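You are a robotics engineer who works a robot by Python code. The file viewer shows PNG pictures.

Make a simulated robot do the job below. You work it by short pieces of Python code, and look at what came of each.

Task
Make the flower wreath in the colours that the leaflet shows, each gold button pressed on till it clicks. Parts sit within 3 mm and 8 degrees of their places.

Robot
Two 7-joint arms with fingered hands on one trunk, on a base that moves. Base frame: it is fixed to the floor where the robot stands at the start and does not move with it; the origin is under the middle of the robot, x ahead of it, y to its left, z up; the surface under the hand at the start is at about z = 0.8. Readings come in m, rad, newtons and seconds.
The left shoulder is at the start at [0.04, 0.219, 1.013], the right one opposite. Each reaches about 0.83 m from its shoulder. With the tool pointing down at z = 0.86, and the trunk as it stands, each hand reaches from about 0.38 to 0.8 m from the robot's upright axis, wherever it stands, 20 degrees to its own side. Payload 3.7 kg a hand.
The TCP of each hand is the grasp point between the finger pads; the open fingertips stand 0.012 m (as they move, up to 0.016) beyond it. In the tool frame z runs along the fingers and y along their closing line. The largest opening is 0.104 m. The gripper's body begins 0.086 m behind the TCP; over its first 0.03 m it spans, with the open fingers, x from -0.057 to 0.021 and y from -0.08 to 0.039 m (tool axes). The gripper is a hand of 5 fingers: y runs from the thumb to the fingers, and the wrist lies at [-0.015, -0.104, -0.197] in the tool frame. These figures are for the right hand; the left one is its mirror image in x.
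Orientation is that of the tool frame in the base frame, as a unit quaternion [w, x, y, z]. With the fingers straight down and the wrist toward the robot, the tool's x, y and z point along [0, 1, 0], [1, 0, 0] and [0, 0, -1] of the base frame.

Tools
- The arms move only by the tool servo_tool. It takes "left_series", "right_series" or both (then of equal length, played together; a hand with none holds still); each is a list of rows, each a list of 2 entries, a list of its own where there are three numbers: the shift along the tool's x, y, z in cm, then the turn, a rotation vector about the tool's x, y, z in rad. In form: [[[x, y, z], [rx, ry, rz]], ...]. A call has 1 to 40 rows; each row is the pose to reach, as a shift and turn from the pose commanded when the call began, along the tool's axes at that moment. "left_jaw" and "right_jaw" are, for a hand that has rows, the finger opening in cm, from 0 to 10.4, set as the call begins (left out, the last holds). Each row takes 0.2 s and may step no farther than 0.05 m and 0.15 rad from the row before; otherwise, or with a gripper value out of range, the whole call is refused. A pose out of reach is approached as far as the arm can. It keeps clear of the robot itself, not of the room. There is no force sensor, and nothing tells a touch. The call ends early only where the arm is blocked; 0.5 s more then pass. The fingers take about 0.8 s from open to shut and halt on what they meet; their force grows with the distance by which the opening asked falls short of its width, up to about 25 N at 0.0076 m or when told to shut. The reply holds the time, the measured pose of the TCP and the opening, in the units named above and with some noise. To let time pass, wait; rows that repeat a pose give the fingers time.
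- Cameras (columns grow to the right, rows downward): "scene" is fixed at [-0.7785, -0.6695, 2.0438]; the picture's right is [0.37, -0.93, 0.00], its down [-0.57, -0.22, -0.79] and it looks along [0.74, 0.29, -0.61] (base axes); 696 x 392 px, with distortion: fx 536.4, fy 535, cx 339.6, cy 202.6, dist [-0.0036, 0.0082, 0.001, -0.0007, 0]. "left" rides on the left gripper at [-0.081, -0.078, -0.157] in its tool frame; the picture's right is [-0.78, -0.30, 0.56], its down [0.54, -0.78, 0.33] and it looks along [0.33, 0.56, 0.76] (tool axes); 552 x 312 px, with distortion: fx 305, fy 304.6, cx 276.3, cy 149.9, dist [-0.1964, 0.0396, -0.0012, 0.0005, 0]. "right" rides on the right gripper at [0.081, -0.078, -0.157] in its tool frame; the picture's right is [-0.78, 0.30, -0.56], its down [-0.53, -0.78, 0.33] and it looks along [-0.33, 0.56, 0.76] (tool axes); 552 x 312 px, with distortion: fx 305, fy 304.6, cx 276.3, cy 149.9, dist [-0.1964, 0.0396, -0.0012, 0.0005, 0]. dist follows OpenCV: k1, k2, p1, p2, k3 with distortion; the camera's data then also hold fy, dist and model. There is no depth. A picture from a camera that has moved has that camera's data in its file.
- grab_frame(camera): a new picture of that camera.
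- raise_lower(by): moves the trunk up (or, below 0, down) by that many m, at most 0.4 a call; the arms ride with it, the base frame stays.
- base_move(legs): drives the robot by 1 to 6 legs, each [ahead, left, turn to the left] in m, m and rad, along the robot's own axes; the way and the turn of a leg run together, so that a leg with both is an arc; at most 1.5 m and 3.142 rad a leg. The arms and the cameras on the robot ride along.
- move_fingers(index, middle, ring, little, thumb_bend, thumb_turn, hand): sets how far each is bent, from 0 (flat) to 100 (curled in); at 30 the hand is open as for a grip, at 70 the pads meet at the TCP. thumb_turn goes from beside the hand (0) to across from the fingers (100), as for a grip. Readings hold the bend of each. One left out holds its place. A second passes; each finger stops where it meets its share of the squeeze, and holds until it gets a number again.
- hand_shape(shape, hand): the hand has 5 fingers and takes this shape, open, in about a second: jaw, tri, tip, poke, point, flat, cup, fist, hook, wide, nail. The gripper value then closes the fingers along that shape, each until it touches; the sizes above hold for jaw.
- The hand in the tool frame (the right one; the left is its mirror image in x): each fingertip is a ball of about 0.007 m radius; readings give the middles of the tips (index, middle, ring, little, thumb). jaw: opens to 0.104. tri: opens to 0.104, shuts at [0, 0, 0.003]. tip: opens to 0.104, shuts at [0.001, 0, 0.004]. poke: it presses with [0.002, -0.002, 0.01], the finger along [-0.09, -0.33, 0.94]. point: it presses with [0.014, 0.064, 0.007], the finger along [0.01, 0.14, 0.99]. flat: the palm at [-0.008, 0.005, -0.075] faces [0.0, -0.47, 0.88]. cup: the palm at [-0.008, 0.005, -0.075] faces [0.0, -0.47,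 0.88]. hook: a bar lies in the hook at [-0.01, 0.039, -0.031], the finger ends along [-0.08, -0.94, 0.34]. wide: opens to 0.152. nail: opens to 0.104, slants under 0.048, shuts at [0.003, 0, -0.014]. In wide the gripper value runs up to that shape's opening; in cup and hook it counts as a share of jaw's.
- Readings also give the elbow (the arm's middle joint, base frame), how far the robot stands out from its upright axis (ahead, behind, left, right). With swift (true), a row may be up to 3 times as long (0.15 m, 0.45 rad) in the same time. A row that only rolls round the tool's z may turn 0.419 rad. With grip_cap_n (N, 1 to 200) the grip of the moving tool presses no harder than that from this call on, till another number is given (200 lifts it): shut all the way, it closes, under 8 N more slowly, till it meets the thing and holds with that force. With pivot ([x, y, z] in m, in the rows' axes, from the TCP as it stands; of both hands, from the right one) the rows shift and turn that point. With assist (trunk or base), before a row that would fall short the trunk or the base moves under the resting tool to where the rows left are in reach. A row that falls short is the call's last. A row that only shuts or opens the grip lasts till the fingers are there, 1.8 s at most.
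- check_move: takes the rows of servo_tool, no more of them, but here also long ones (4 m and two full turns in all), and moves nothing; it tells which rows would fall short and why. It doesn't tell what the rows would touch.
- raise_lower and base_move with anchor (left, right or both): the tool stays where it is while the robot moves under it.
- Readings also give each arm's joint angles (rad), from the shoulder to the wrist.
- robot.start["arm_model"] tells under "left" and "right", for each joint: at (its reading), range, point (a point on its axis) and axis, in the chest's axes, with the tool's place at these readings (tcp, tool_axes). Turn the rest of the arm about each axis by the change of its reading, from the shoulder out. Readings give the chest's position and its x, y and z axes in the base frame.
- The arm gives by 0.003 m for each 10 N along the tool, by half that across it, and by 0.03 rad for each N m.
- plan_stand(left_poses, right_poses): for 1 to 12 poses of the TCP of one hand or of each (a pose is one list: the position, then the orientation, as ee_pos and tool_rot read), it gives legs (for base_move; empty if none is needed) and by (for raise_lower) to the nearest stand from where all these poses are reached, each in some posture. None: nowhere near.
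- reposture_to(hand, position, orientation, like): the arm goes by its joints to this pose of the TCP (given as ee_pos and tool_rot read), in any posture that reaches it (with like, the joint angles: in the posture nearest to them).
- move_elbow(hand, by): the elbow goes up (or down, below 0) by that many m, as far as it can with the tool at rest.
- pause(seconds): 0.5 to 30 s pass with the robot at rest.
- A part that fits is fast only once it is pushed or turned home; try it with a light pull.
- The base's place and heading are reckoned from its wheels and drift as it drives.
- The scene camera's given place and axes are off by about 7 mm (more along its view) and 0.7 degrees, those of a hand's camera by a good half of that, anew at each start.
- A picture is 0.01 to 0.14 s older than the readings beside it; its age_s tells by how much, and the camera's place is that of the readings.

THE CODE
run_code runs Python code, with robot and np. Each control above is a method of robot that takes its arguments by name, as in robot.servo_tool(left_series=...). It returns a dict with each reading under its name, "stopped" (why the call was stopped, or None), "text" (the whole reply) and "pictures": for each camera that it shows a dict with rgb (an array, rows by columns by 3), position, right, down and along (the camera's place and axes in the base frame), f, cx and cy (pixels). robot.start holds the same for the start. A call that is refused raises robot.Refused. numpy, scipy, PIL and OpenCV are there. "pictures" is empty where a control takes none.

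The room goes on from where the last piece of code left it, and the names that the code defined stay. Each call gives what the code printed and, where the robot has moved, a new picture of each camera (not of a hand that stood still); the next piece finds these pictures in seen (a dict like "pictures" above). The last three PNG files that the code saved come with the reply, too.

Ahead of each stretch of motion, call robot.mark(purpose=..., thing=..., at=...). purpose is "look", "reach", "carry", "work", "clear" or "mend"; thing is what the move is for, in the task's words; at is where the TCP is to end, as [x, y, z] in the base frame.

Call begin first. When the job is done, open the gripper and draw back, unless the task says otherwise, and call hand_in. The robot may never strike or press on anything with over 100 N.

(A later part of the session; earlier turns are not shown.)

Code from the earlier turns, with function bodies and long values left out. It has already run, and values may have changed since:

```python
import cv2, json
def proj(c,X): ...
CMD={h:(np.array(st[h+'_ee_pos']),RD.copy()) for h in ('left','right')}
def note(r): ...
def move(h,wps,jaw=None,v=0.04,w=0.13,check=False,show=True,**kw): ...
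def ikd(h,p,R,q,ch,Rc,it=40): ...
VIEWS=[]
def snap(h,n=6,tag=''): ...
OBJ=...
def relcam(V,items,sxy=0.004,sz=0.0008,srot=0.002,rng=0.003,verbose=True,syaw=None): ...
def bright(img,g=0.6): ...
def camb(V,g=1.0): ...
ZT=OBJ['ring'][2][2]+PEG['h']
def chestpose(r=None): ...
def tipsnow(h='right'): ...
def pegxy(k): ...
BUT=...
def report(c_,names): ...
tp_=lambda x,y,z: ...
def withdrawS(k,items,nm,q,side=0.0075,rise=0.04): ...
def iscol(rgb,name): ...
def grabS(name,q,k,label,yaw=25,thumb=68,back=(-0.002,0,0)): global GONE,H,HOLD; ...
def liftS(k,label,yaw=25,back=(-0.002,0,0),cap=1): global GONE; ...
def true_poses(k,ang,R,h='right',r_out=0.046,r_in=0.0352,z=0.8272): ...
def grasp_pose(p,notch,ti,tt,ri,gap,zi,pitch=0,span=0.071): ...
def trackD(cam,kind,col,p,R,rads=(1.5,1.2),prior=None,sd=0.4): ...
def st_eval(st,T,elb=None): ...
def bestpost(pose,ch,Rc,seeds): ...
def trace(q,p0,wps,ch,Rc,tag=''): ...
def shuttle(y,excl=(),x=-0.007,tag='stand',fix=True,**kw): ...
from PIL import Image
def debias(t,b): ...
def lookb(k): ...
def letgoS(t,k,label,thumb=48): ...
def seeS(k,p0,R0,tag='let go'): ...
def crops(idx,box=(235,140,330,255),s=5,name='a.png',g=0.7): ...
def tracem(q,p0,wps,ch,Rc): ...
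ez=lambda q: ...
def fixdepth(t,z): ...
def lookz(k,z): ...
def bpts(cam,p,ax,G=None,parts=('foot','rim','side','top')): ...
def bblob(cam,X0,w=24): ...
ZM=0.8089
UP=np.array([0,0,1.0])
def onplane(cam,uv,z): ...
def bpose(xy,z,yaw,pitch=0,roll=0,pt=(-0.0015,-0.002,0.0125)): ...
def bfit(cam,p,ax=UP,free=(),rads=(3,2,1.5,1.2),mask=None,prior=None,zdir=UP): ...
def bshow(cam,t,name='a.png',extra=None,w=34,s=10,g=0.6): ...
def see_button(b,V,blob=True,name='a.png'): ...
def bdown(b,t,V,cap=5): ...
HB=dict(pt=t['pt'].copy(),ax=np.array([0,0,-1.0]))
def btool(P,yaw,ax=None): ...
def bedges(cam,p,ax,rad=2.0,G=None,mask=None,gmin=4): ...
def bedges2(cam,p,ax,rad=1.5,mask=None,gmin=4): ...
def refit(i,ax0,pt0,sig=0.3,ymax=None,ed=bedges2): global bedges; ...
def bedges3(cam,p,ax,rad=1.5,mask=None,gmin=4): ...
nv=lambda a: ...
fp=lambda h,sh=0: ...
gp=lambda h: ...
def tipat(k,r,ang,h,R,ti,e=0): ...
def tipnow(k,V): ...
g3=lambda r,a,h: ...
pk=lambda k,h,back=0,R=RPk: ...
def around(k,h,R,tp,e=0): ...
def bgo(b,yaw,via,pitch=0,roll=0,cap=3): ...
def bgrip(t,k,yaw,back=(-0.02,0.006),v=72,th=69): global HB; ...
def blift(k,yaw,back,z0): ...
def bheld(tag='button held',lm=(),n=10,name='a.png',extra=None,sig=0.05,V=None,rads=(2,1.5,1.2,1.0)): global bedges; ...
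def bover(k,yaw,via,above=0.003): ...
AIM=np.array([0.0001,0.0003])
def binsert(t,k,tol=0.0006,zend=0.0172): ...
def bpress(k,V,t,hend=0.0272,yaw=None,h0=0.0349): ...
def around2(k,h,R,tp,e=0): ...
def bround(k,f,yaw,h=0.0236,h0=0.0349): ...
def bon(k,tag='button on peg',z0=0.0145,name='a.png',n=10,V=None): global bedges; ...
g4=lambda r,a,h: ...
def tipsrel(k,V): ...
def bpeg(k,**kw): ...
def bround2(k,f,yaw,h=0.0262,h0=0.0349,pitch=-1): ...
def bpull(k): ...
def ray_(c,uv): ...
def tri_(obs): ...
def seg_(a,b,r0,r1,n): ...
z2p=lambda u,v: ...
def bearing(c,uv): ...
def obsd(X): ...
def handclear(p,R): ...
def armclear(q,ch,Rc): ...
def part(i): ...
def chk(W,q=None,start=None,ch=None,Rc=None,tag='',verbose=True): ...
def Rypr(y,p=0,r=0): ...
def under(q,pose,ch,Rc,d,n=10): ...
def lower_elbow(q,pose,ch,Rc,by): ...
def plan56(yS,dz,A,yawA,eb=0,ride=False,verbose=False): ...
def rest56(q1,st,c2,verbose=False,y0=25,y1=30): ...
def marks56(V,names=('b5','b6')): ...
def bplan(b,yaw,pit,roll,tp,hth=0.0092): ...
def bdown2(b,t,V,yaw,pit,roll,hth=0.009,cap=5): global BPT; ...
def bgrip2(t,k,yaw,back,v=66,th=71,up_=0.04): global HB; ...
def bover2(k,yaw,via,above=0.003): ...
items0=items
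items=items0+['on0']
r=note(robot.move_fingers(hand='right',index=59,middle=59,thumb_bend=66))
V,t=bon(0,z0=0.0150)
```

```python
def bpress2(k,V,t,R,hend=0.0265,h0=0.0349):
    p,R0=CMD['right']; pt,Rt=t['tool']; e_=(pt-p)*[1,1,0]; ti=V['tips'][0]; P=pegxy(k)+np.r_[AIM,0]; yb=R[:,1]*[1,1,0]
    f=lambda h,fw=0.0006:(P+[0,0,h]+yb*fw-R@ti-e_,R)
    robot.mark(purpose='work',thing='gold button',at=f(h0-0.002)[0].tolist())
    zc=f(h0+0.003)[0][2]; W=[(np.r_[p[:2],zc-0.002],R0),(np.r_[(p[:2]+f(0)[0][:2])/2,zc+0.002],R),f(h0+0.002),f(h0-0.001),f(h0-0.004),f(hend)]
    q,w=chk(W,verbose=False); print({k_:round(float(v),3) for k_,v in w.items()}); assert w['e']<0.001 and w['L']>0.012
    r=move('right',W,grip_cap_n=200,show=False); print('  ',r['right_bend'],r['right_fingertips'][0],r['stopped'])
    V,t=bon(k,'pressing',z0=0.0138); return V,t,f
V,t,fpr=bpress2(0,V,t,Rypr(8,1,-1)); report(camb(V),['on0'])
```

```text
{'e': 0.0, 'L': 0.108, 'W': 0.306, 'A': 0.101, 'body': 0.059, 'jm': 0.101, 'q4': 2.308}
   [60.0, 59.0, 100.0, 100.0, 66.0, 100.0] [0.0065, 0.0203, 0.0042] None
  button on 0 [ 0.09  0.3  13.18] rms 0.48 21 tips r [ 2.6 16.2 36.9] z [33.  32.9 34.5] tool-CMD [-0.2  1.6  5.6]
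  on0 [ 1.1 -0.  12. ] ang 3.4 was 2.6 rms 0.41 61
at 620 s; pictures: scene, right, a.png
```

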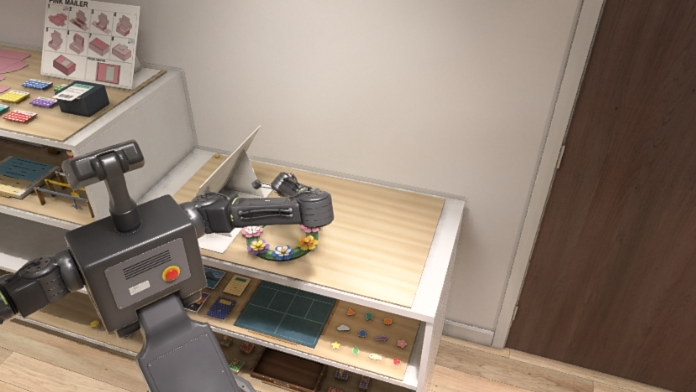

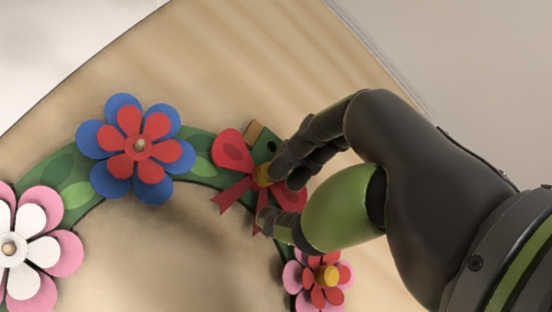

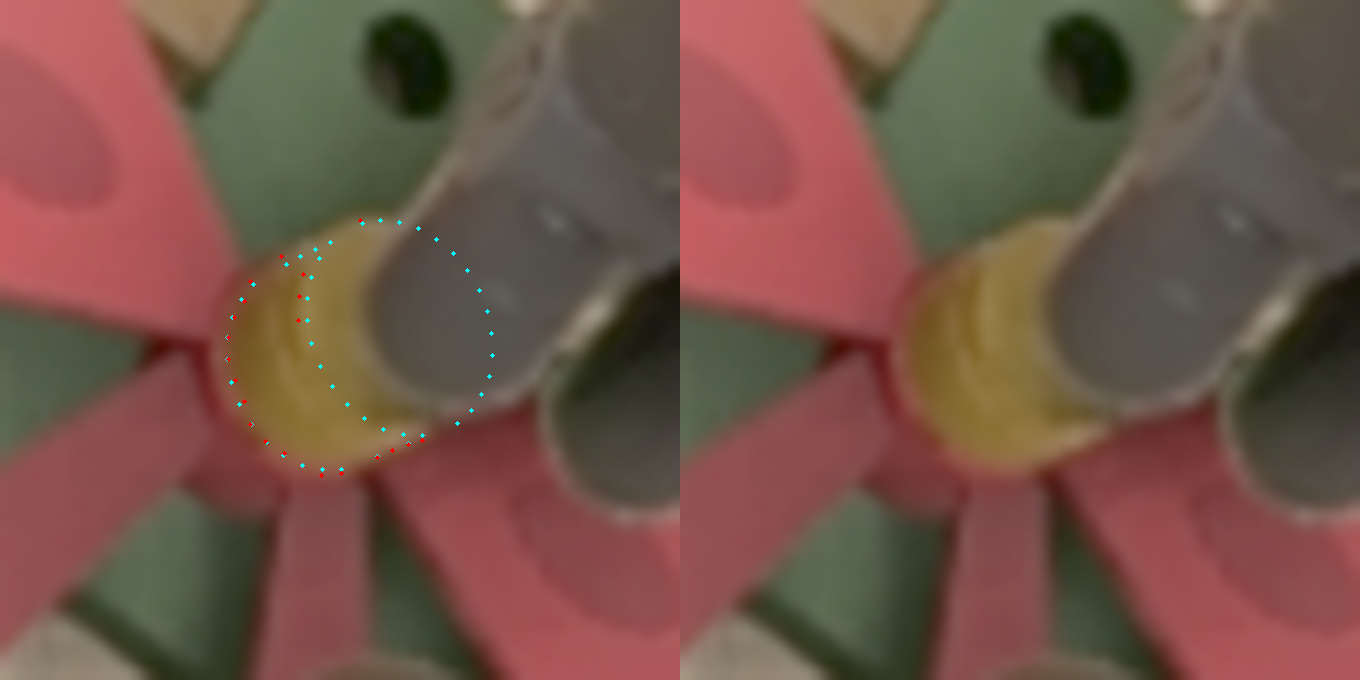

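```python
def bround3(k,f,R,h=0.0262,h0=0.0349,rmax=0.0195):
    r=move('right',[f(h0-0.003),f(h0+0.004)],show=False); tp=tipsnow()[[0,1,4]]
    V=snap('right',8,'after press'); V['tips']=tp; relcam(V,items,verbose=False); V,t=bon(k,V=V,z0=0.0138,name='b.png'); e_=(camb(V)['tool'][0]-CMD['right'][0])
    (pg,rv,rt)=around2(k,h,R,tp,e_); print('  radii',round(rv*1000,1),round(rt*1000,1),r['right_bend'],tp.round(4).tolist())
    if t is None or t['o'][2]>0.0139: print('CHECK HEIGHT'); return V,t
    if rv<0.0150 or rv>rmax: print('RESET FINGERS'); return V,t
    robot.mark(purpose='work',thing='gold button',at=(pg[0]+[0,0,0.003]).tolist())
    r=move('right',[(pg[0]+[0,0,0.0385-h],R),(pg[0]+[0,0,0.004],R),pg],grip_cap_n=5,show=False)
    return bon(k,'round button',z0=0.0138)
V,t=bround3(0,fpr,Rypr(8,-2.5,-1),h=0.0246); report(camb(V),['on0'])
```

```text
button on 0 [ 0.13  0.36 13.37] rms 0.33 33 tips r [ 1.6 17.  38.1] z [37.9 38.8 39.8] tool-CMD [-1.2  0.8 -1.2]
  radii 19.0 20.1 [56.0, 59.0, 100.0, 100.0, 66.0, 100.0] [[0.0054, 0.0254, 0.0048], [-0.0112, 0.0209, 0.0042], [-0.0001, -0.0138, 0.0036]]
  button on 0 [ 0.19  0.39 13.05] rms 0.35 31 tips r [17.5 17.1 19.1] z [24.7 24.8 23.9] tool-CMD [-0.5  0.6 -1.2]
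  on0 [ 1.2 -0.2 12. ] ang 3.7 was 2.6 rms 0.44 51
at 622 s; pictures: scene, right, b.png, a.png
```

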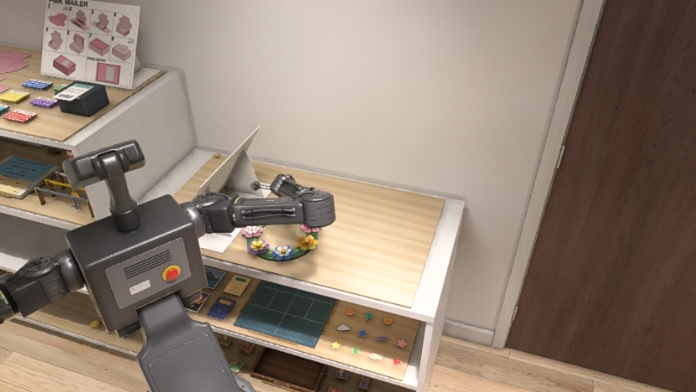

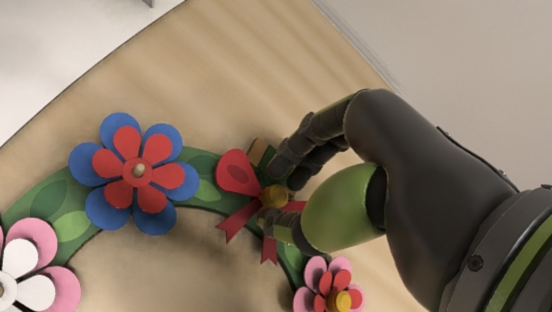

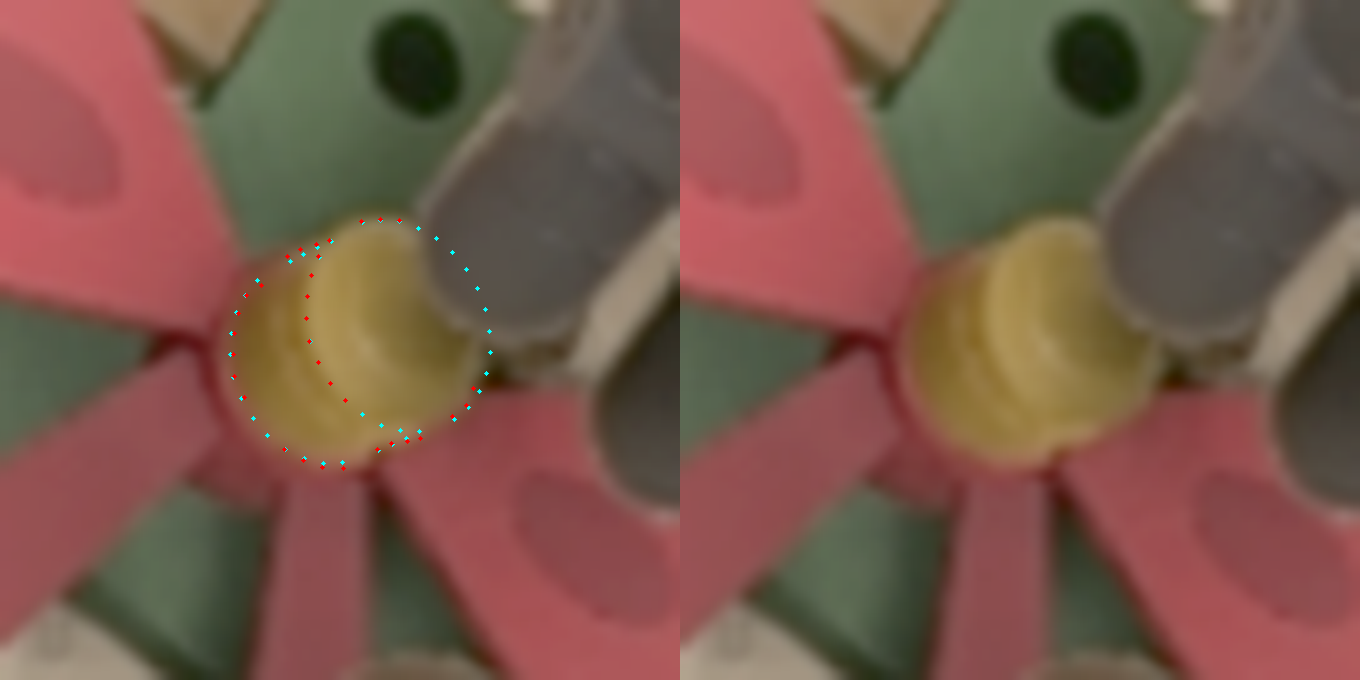

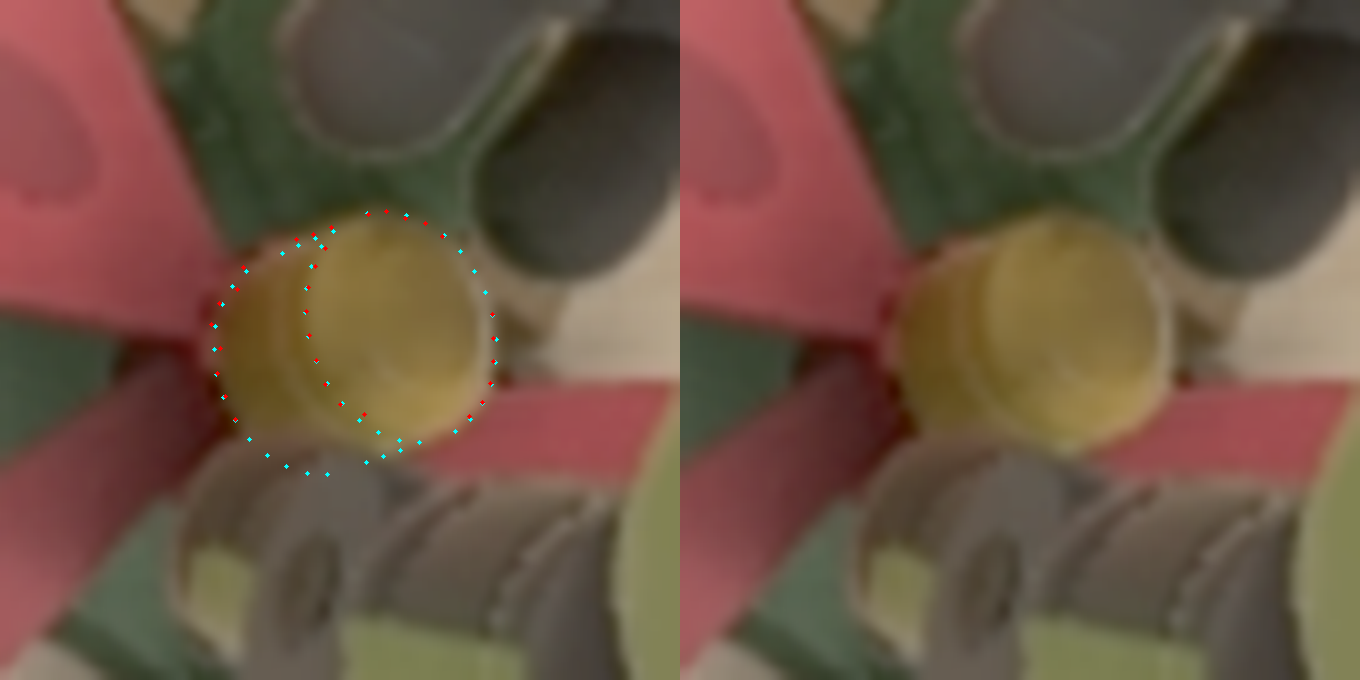

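```python
def bpull2(k,shut,opn,dz=0.0035):
    r=note(robot.move_fingers(hand='right',index=shut[0],middle=shut[0],thumb_bend=shut[1])); V,t=bon(k,'pinch',z0=0.0138,name=None); i0=V['id']
    p,R=CMD['right']; r=move('right',[(p+[0,0,dz],R)],show=False,grip_cap_n=5); V,t=bon(k,'pull',z0=0.0138,name=None)
    if t is not None and t['o'][2]>0.0142: print('CAME UP?'); crops([i0-1,i0,i0+1],name='b.png'); return V,t
    robot.mark(purpose='clear',thing='gold button',at=(p+[0,0,0.04]).tolist())
    r=note(robot.move_fingers(hand='right',index=opn[0],middle=opn[0],thumb_bend=opn[1])); V,t=bon(k,'after pull',z0=0.0138); crops([i0-1,i0,i0+1,i0+2],name='b.png'); return V,t
V,t=bpull2(0,(64,72),(60,64),dz=0.002); report(camb(V),['on0']); print(V['tips'].round(4).tolist())
```

```text
button on 0 [ 0.17  0.63 13.34] rms 0.31 10 tips r [13.5 13.2 13.5] z [24.8 23.8 25.9] tool-CMD [-1.9  0.5 -1.1]
not seen
  button on 0 [ 0.27  0.58 13.28] rms 0.41 28 tips r [15.8 14.  21.1] z [26.7 26.8 25.9] tool-CMD [-1.6  0.5 -1.2]
  on0 [ 1.1 -0.2 12. ] ang 3.4 was 2.6 rms 0.49 56
[[0.006, 0.0198, 0.0043], [-0.0099, 0.0185, 0.0045], [0.0009, -0.0143, 0.0039]]
at 625 s; pictures: scene, a.png, b.png
```

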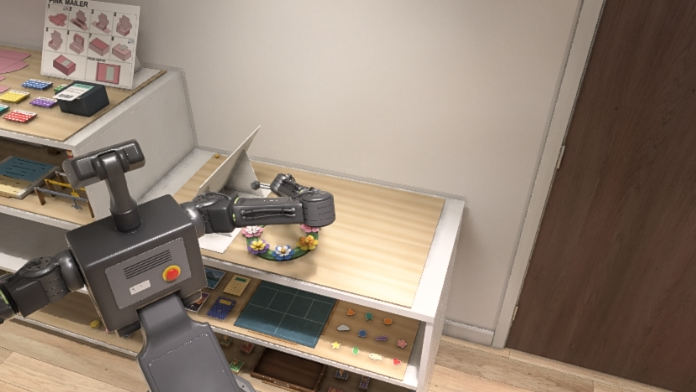

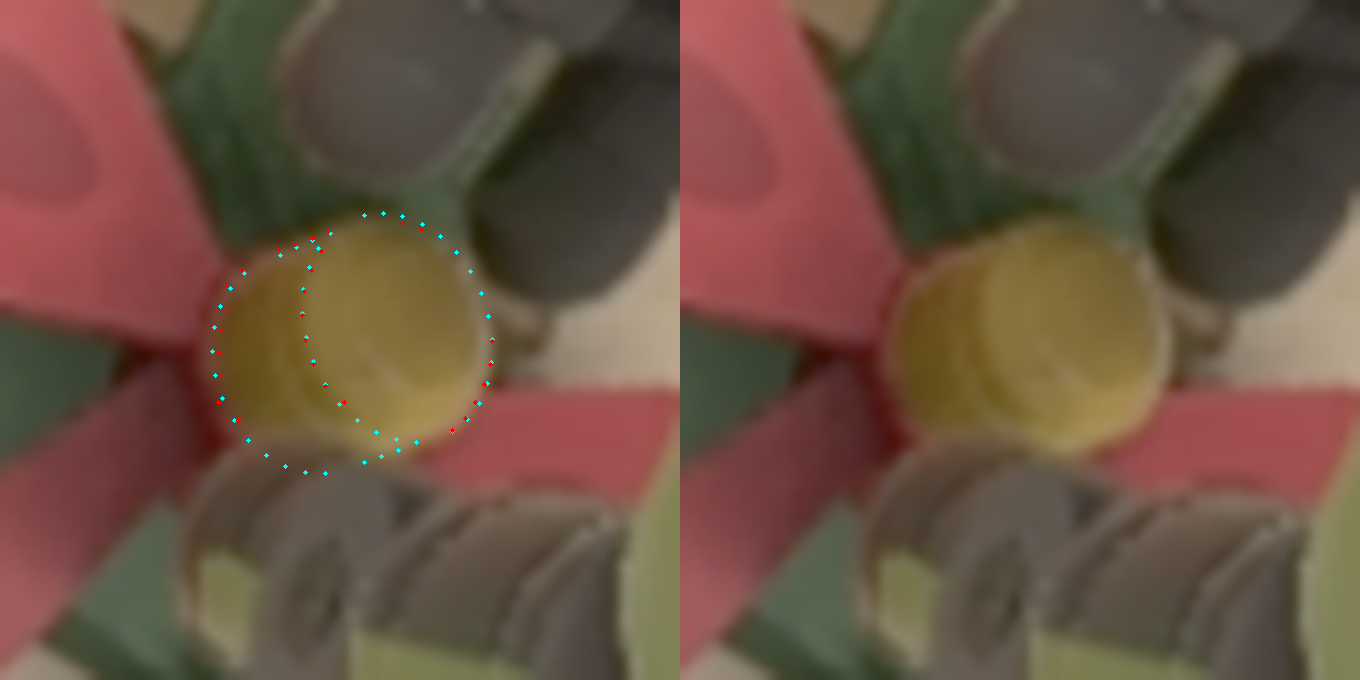

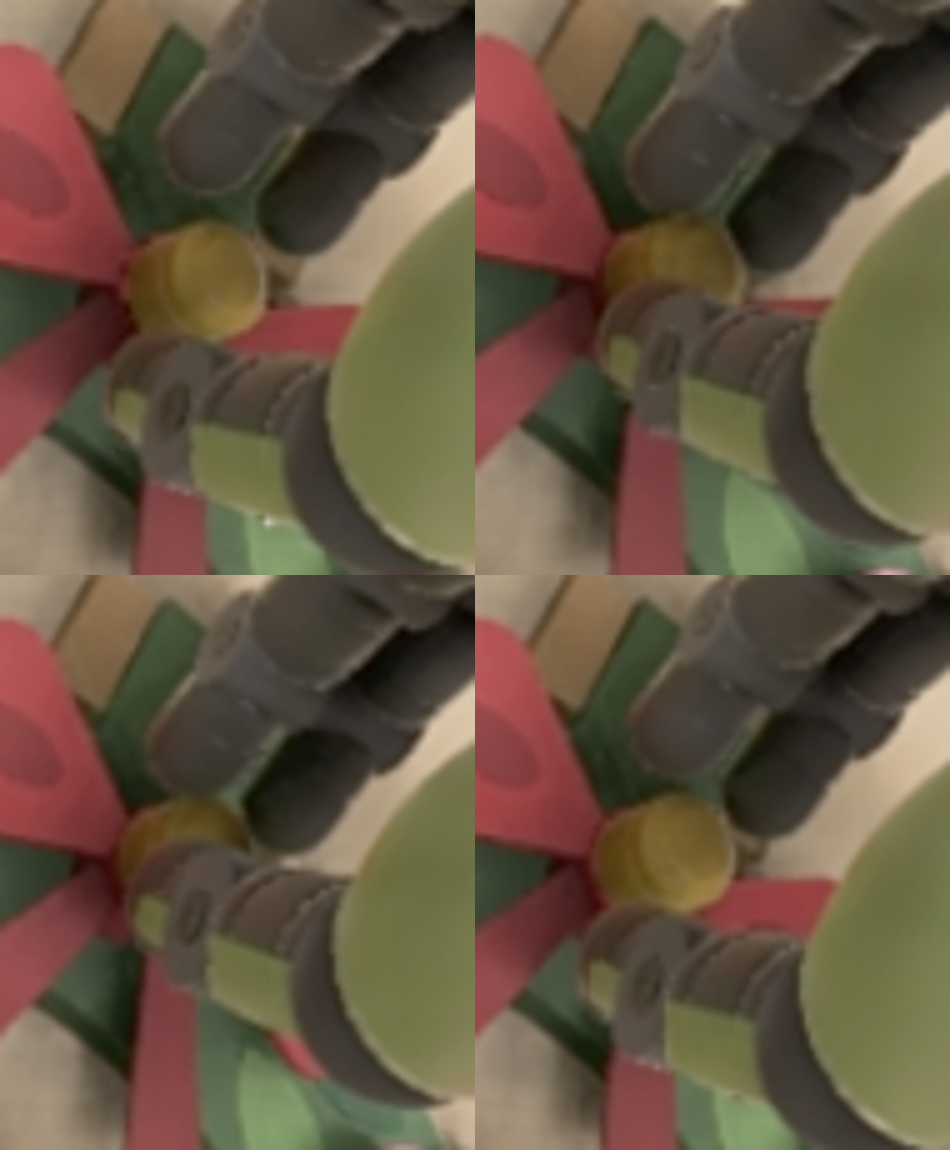

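```python
OBJ['on0'][2][3]=np.radians(3.4)
ih=[v['id'] for v in VIEWS if v['tag']=='b5 hover'][0]; ir=ih+3; print(ih,VIEWS[ir]['tag'],camb(VIEWS[ir])['position'].round(3))
L_=lambda a,b,n=40:np.array([np.array(a)*(1-s)+np.array(b)*s for s in np.linspace(0,1,n)])
ML=np.vstack([L_((0.743,0.391,0.813),(0.748,0.2417,1.0724)),L_((0.663,0.209,0.813),(0.663,0.268,1.025)),L_((0.7477,0.1992,0.811),(0.743,0.391,0.811)),L_((0.743,0.391,0.813),(0.6,0.387,0.813))])
ims=[]
for i in (ih,ir,ih-1,ih+1):
    c=camb(VIEWS[i]); a=np.array(Image.fromarray(np.uint8(np.clip(bright(c['rgb'],0.7),0,255))).crop((0,0,300,312)).resize((750,780),Image.LANCZOS))
    d=ML-c['position']; ok=(d@c['along'])/np.linalg.norm(d,axis=1)>0.6
    for u in proj(c,ML[ok]): cv2.circle(a,(int((u[0]+.5)*2.5),int((u[1]+.5)*2.5)),2,(0,255,255),-1)
    ims.append(a); bl=bblob(c,np.r_[BUT['b6'],ZM+0.0065],w=24); t_=bfit(c,np.r_[onplane(c,bl[0],ZM+0.0068)[:2],ZM]); print(i,t_['p'].round(4),round(t_['rms'],2))
Image.fromarray(np.vstack([np.hstack(ims[:2]),np.hstack(ims[2:])])).save('a.png')
```

```text
428 button held [0.653 0.171 1.01 ]
428 [0.7744 0.3187 0.8089] 0.23
431 [0.7747 0.3187 0.8089] 0.27
427 [0.7743 0.3178 0.8089] 0.29
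429 [0.7738 0.3182 0.8089] 0.26
at 625 s; pictures: a.png
```

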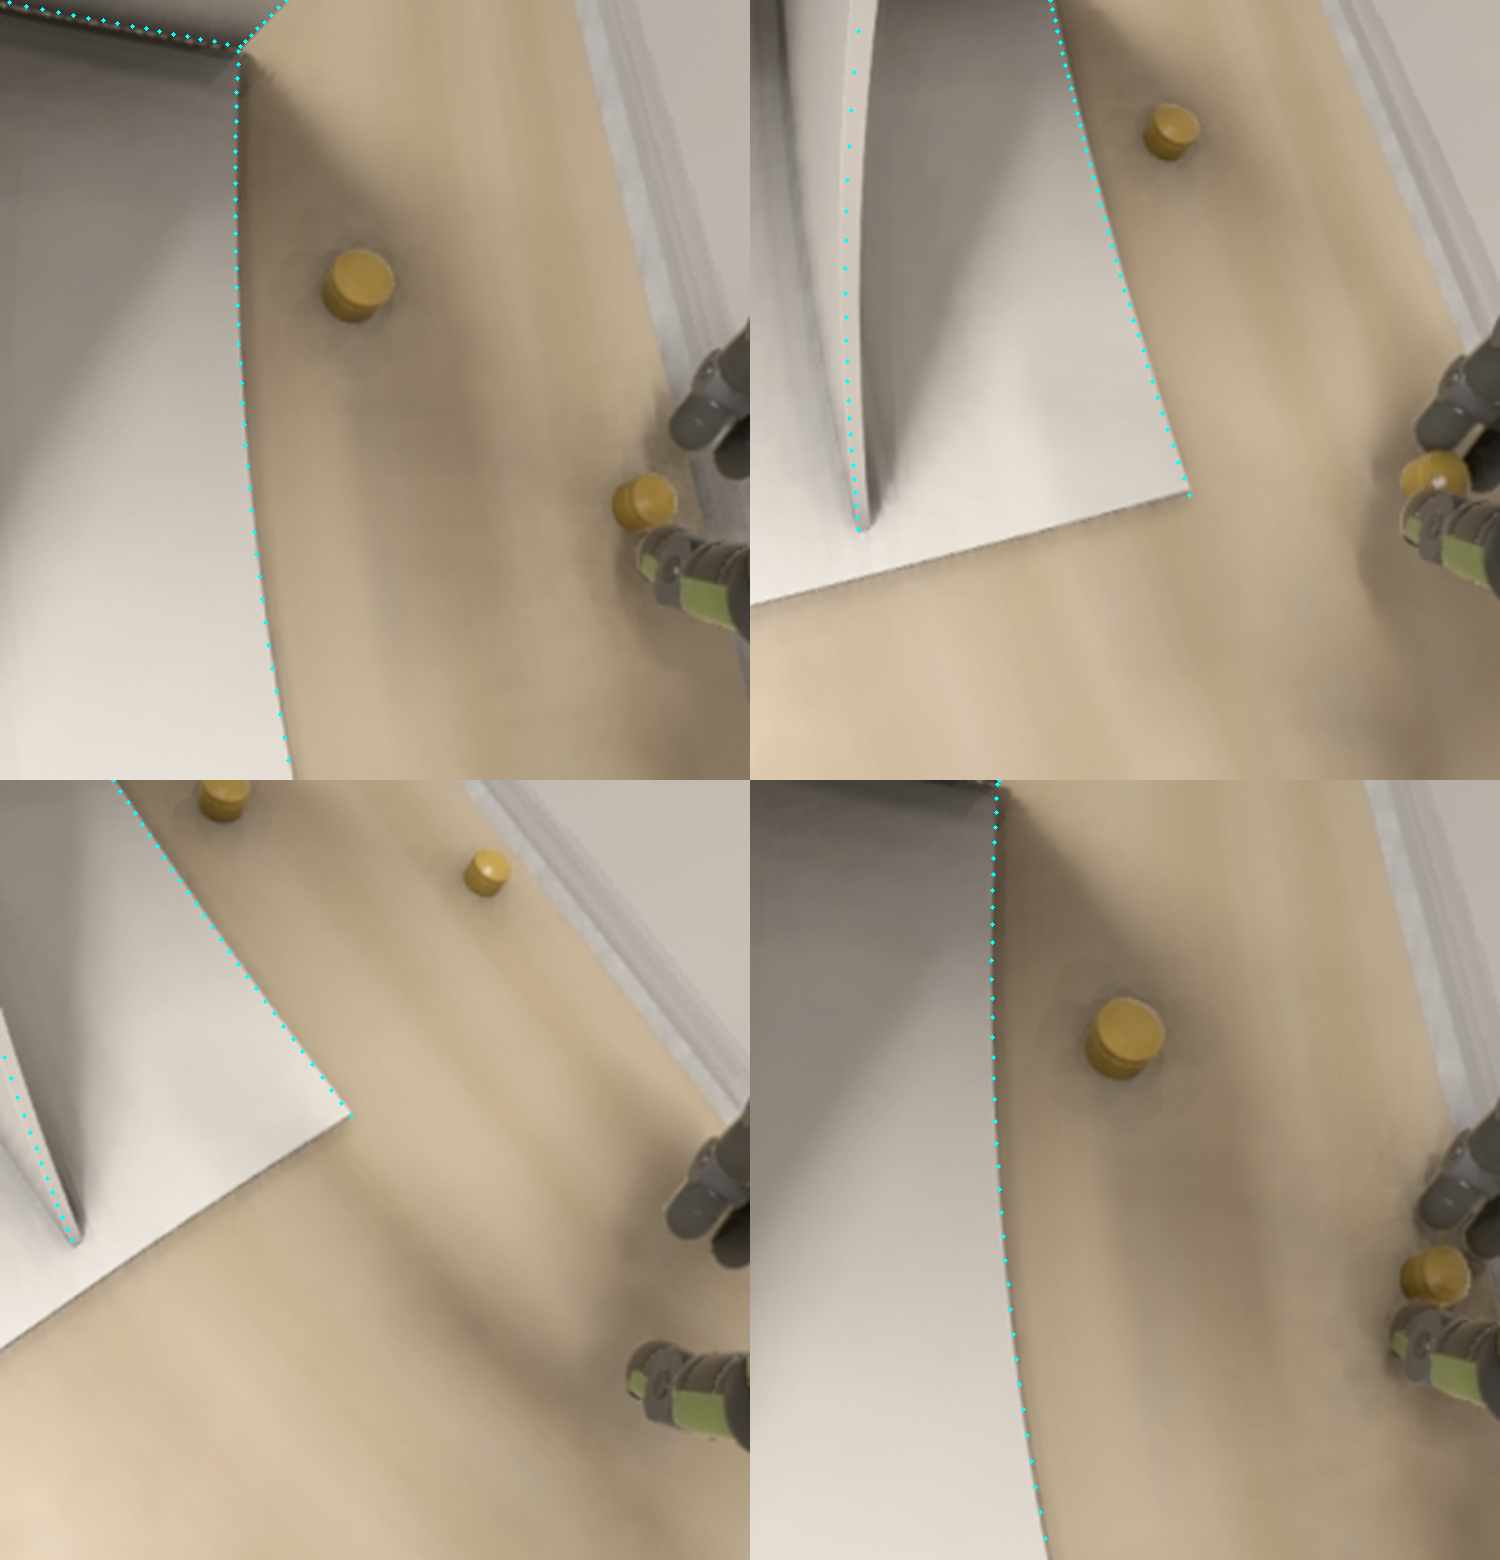

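```python
BUT['b6']=(0.7743,0.3183); ch,Rc=chestpose(); tp=tipsnow()[[0,1,4]]; print(tp.round(4).tolist())
tp=np.array([[0.0058,0.0203,0.0045],[-0.0113,0.0198,0.0045],[0.0003,-0.015,0.0038]])
qg=np.array([1.4,1.2,-1.7,0.6,2.6,-1.1,-1.2])
import io,contextlib
for yaw in (76,78,80,82):
    for pit in (-5,-3.5):
        for roll in (6,7.5,9):
            with contextlib.redirect_stdout(io.StringIO()): pt_,G=bplan('b6',yaw,pit,roll,tp,0.009)
            l,w,bx,i=handclear(*G); l2,_,_,i2=handclear(G[0]+[0,-0.003,0.0165],G[1]); q,e=ikd('right',G[0],G[1],qg,ch,Rc,it=60)
            print(yaw,pit,roll,'L%d(%s) hover %d(%s) e%.4f q4 %.2f A%d'%(l*1000,part(i),l2*1000,part(i2),e,q[3],armclear(q,ch,Rc)*1000),((tp-pt_)@(G[1].T@UP)*1000).round(1))
```

```text
[[0.006, 0.0198, 0.0043], [-0.0099, 0.0185, 0.0045], [0.0009, -0.0143, 0.0039]]
76 -5 6 L6(cam) hover 11(cam) e0.0001 q4 0.77 A26 [11.9 10.1  9. ]
76 -5 7.5 L10(cam) hover 15(cam) e0.0000 q4 0.72 A29 [12.1  9.8  9. ]
76 -5 9 L14(cam) hover 19(cam) e0.0000 q4 0.67 A32 [12.2  9.5  9. ]
76 -3.5 6 L5(cam) hover 10(cam) e0.0001 q4 0.76 A23 [11.   9.2  9. ]
76 -3.5 7.5 L9(cam) hover 14(cam) e0.0000 q4 0.70 A26 [11.2  8.9  9. ]
76 -3.5 9 L14(cam) hover 14(cam) e0.0000 q4 0.65 A29 [11.3  8.6  9. ]
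78 -5 6 L10(cam) hover 15(palm) e0.0000 q4 0.73 A28 [11.9 10.1  9. ]
78 -5 7.5 L14(cam) hover 17(palm) e0.0000 q4 0.67 A30 [12.1  9.8  9. ]
78 -5 9 L18(cam) hover 20(palm) e0.0000 q4 0.61 A33 [12.2  9.5  9. ]
78 -3.5 6 L9(cam) hover 14(cam) e0.0000 q4 0.71 A24 [11.   9.2  9. ]
78 -3.5 7.5 L13(cam) hover 17(cam) e0.0000 q4 0.65 A27 [11.2  8.9  9. ]
78 -3.5 9 L17(cam) hover 17(cam) e0.0001 q4 0.59 A31 [11.3  8.6  9. ]
80 -5 6 L14(cam) hover 15(palm) e0.0000 q4 0.67 A29 [11.9 10.1  9. ]
80 -5 7.5 L18(cam) hover 18(palm) e0.0000 q4 0.61 A32 [12.1  9.8  9. ]
80 -5 9 L21(idx/mid) hover 20(idx/mid) e0.0001 q4 0.54 A35 [12.2  9.5  9. ]
80 -3.5 6 L13(cam) hover 15(palm) e0.0000 q4 0.66 A26 [11.   9.2  9. ]
80 -3.5 7.5 L17(cam) hover 18(palm) e0.0000 q4 0.59 A29 [11.2  8.9  9. ]
80 -3.5 9 L21(idx/mid) hover 19(cam) e0.0000 q4 0.52 A32 [11.3  8.6  9. ]
82 -5 6 L15(idx/mid) hover 15(palm) e0.0000 q4 0.62 A30 [11.9 10.1  9. ]
82 -5 7.5 L18(idx/mid) hover 18(idx/mid) e0.0001 q4 0.55 A33 [12.1  9.8  9. ]
82 -5 9 L20(idx/mid) hover 19(idx/mid) e0.0001 q4 0.46 A36 [12.2  9.5  9. ]
82 -3.5 6 L16(idx/mid) hover 15(palm) e0.0000 q4 0.60 A27 [11.   9.2  9. ]
82 -3.5 7.5 L18(idx/mid) hover 18(idx/mid) e0.0001 q4 0.53 A30 [11.2  8.9  9. ]
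82 -3.5 9 L20(idx/mid) hover 19(idx/mid) e0.0001 q4 0.43 A33 [11.3  8.6  9. ]
at 625 s; pictures: scene
```

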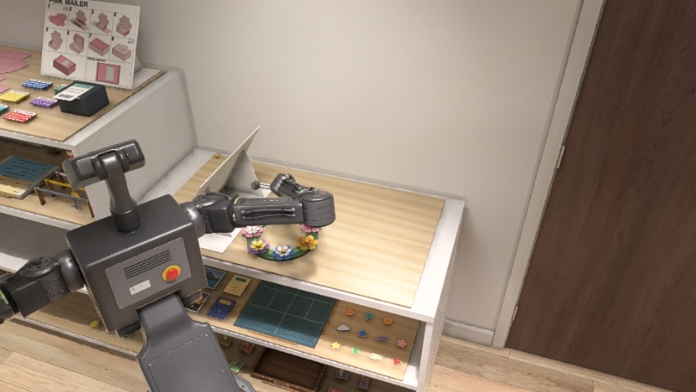

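```python
BPT,G6=bplan('b6',80.5,-4,7.5,tp,0.009); p_,R_=CMD['right']
W=[(p_+[0.002,0,0.014],R_),(p_+[0.03,0.012,0.032],Rypr(12,-3,0)),(np.array([0.755,0.15,0.866]),Rypr(46,-5,1)),(np.array([0.781,0.235,0.847]),Rypr(75,-4.5,6.5)),(G6[0]+[0.003,-0.03,0.019],G6[1],0.02),(G6[0]+[0.0005,-0.004,0.0175],G6[1],0.013)]
q,w=chk(W+[G6]); print(w)
r=move('right',W+[G6],check=True)
assert w['e']<0.001 and w['L']>0.015 and w['A']>0.02
robot.mark(purpose='reach',thing='gold button',at=G6[0].tolist())
r=move('right',W,grip_cap_n=200); V=snap('right',8,'b6 hover'); t=see_button('b6',V)
```

```text
pt [-3.7  3.4 13.7] radii 18.1 19.3 tip heights [11.5  9.2  9. ]
    0 [0.579 0.046 0.863] e0.0000 L104(cam) W297 A100 body59 jm0.14 dq0.06 [ 1.33  2.42 -1.67  2.31  0.89 -0.84  1.09] [ 0.28 -0.19  1.15]
    1 [0.607 0.058 0.881] e0.0000 L97(cam) W269 A100 body59 jm0.17 dq0.07 [ 1.28  2.37 -1.57  2.22  1.03 -0.79  0.96] [ 0.3  -0.18  1.15]
    2 [0.755 0.15  0.866] e0.0001 L92(cam) W107 A100 body59 jm0.25 dq0.17 [ 1.34  1.84 -1.56  1.45  1.88 -0.66 -0.31] [ 0.44 -0.1   1.11]
    3 [0.781 0.235 0.847] e0.0001 L56(idx/mid) W65 A81 body42 jm0.44 dq0.13 [ 1.41  1.38 -1.63  0.75  2.42 -1.1  -1.12] [0.51 0.02 1.08]
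    4 [0.775 0.284 0.842] e0.0001 L24(idx/mid) W66 A45 body37 jm0.43 dq0.05 [ 1.41  1.23 -1.63  0.62  2.43 -1.18 -1.17] [0.52 0.07 1.07]
    5 [0.772 0.31  0.84 ] e0.0001 L18(palm) W70 A26 body38 jm0.43 dq0.02 [ 1.41  1.18 -1.63  0.62  2.42 -1.15 -1.14] [0.52 0.08 1.07]
    6 [0.772 0.314 0.823] e0.0000 L18(cam) W71 A30 body40 jm0.41 dq0.05 [ 1.36  1.16 -1.63  0.58  2.46 -1.13 -1.17] [0.52 0.09 1.06]
{'e': np.float64(9.78677726023423e-05), 'L': np.float64(0.018869959928729627), 'W': np.float64(0.06576718648285985), 'A': np.float64(0.02653289518106834), 'body': np.float64(0.03761140646049732), 'jm': np.float64(0.1408997206660616), 'q4': np.float64(0.5832228076754196)}
18 rows; every row is in reach
right fingertips at the last pose, as now bent (base frame): [[0.766, 0.342, 0.821], [0.781, 0.338, 0.818], [0.799, 0.301, 0.881], [0.81, 0.299, 0.883], [0.765, 0.308, 0.819]]
t 628.9 stopped None base [-0.0002, 0.2054, 1.012] chest [-0.0012, 0.2061, 1.0912]
  right [0.77245453 0.31079462 0.8393    ] err mm [ 0.3  0.5 -0.9] rot err [ 0.004 -0.003 -0.003] w 0.0215 elbow [0.5184, 0.0813, 1.069] q [1.391, 1.206, -1.569, 0.656, 2.372, -1.14, -1.11]
   b6 [0.774  0.3183 0.8089] moved [-0.3 -0. ] rms 0.3 37 in tool [-4.1  5.3 30.5] free z -0.7 T-CMD [ 0.4  0.6 -0.9]
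at 629 s; pictures: scene, right, a.png
```

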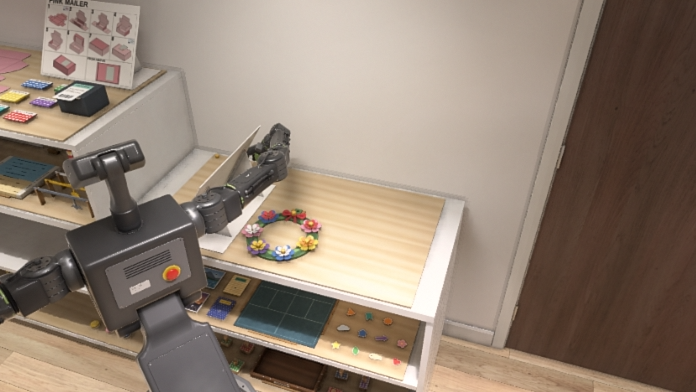

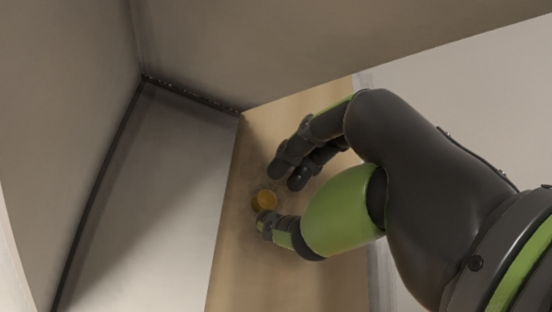

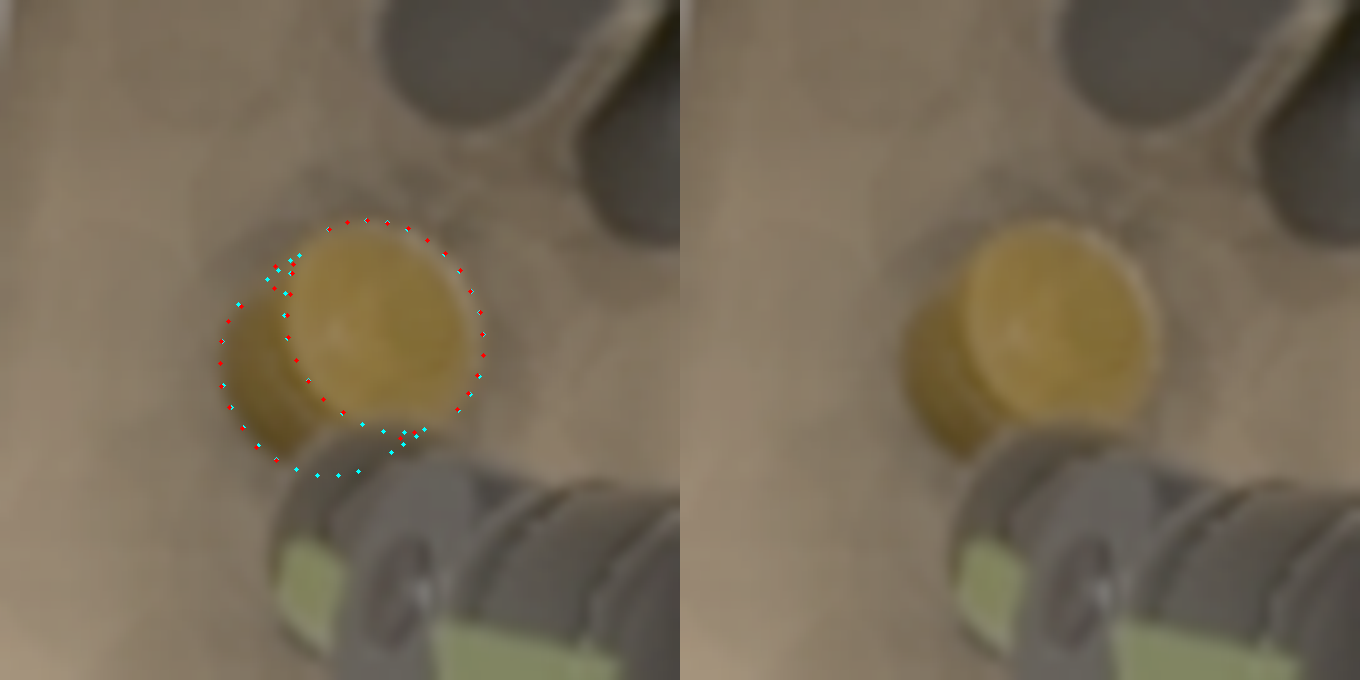

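```python
V,t=bdown2('b6',t,V,80.5,-3.5,7.5,hth=0.0094)
```

```text
pt [-4.1  3.  13.5] radii 18.7 19.9 tip heights [11.1  9.1  9.4]
    0 [0.771 0.314 0.83 ] e0.0001 L17(palm) W71 A26 body40 jm0.48 dq0.02 [ 1.37  1.19 -1.57  0.64  2.38 -1.13 -1.12] [0.52 0.08 1.06]
    1 [0.771 0.314 0.824] e0.0000 L17(cam) W72 A28 body41 jm0.47 dq0.02 [ 1.35  1.18 -1.57  0.63  2.39 -1.13 -1.13] [0.52 0.09 1.06]
   b6 [0.7743 0.3183 0.8089] moved [0.3 0.1] rms 0.42 40 in tool [-4.   3.2 14.5] free z -2.3 T-CMD [ 0.9  0.4 -0. ]
  tips r [18.2 17.8 20.8] h [11.8  9.8  9.8]
at 631 s; pictures: scene, right, a.png
```

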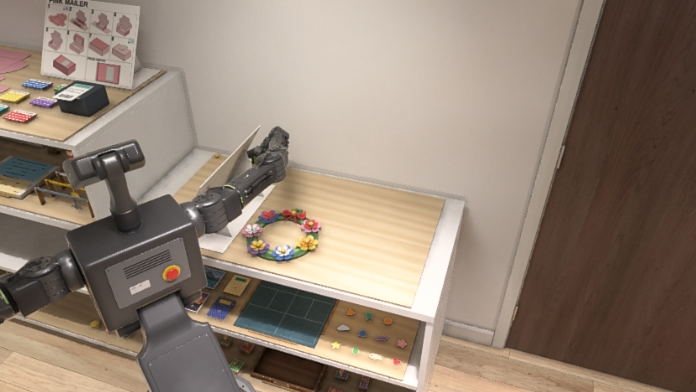

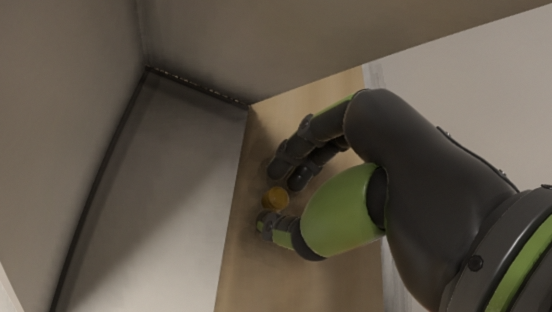

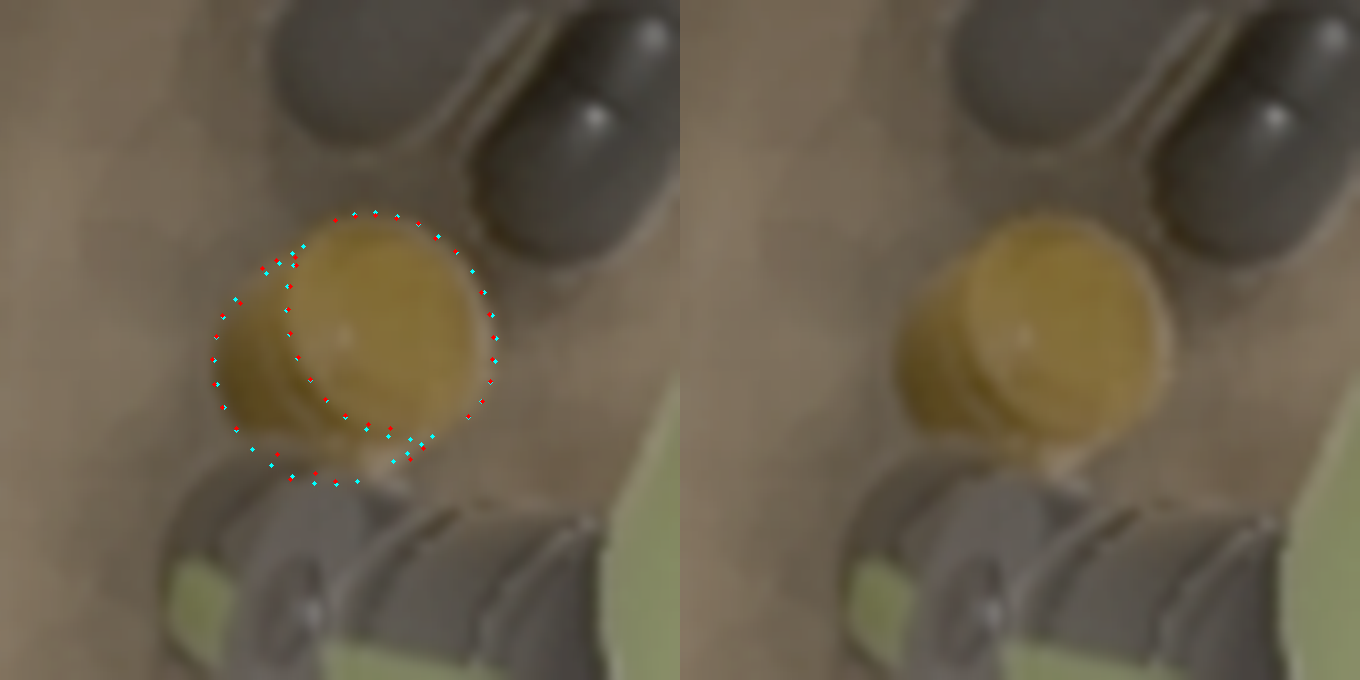

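```python
p_,R_=CMD['right']; r=move('right',[(p_-[0,0,0.0009],R_)],show=False); t['pt'][2]-=0.0009
V,t=bgrip2(t,1,25,None,v=66,th=70); print(t['shut'],((t['p'][2]-ZM)*1000).round(1)); crops([V['id']-1,V['id']],box=(248,172,298,222),s=12,name='a.png',g=0.55)
```

```text
in tool [-4.26  4.79 13.58] axis [ 0.119  0.08  -0.99 ] world [0.016 0.018] rms 0.22 18 | tips r [13.4 12.5 15.3] h [10.9  9.1  9.5] [63.0, 63.0, 100.0, 100.0, 69.0, 100.0] t 632.5
    [[0.0057, 0.0158, 0.0046], [-0.0107, 0.0154, 0.0044], [-0.0006, -0.0095, 0.0032]]
True -0.1
at 632 s; pictures: scene, right, b.png, a.png
```

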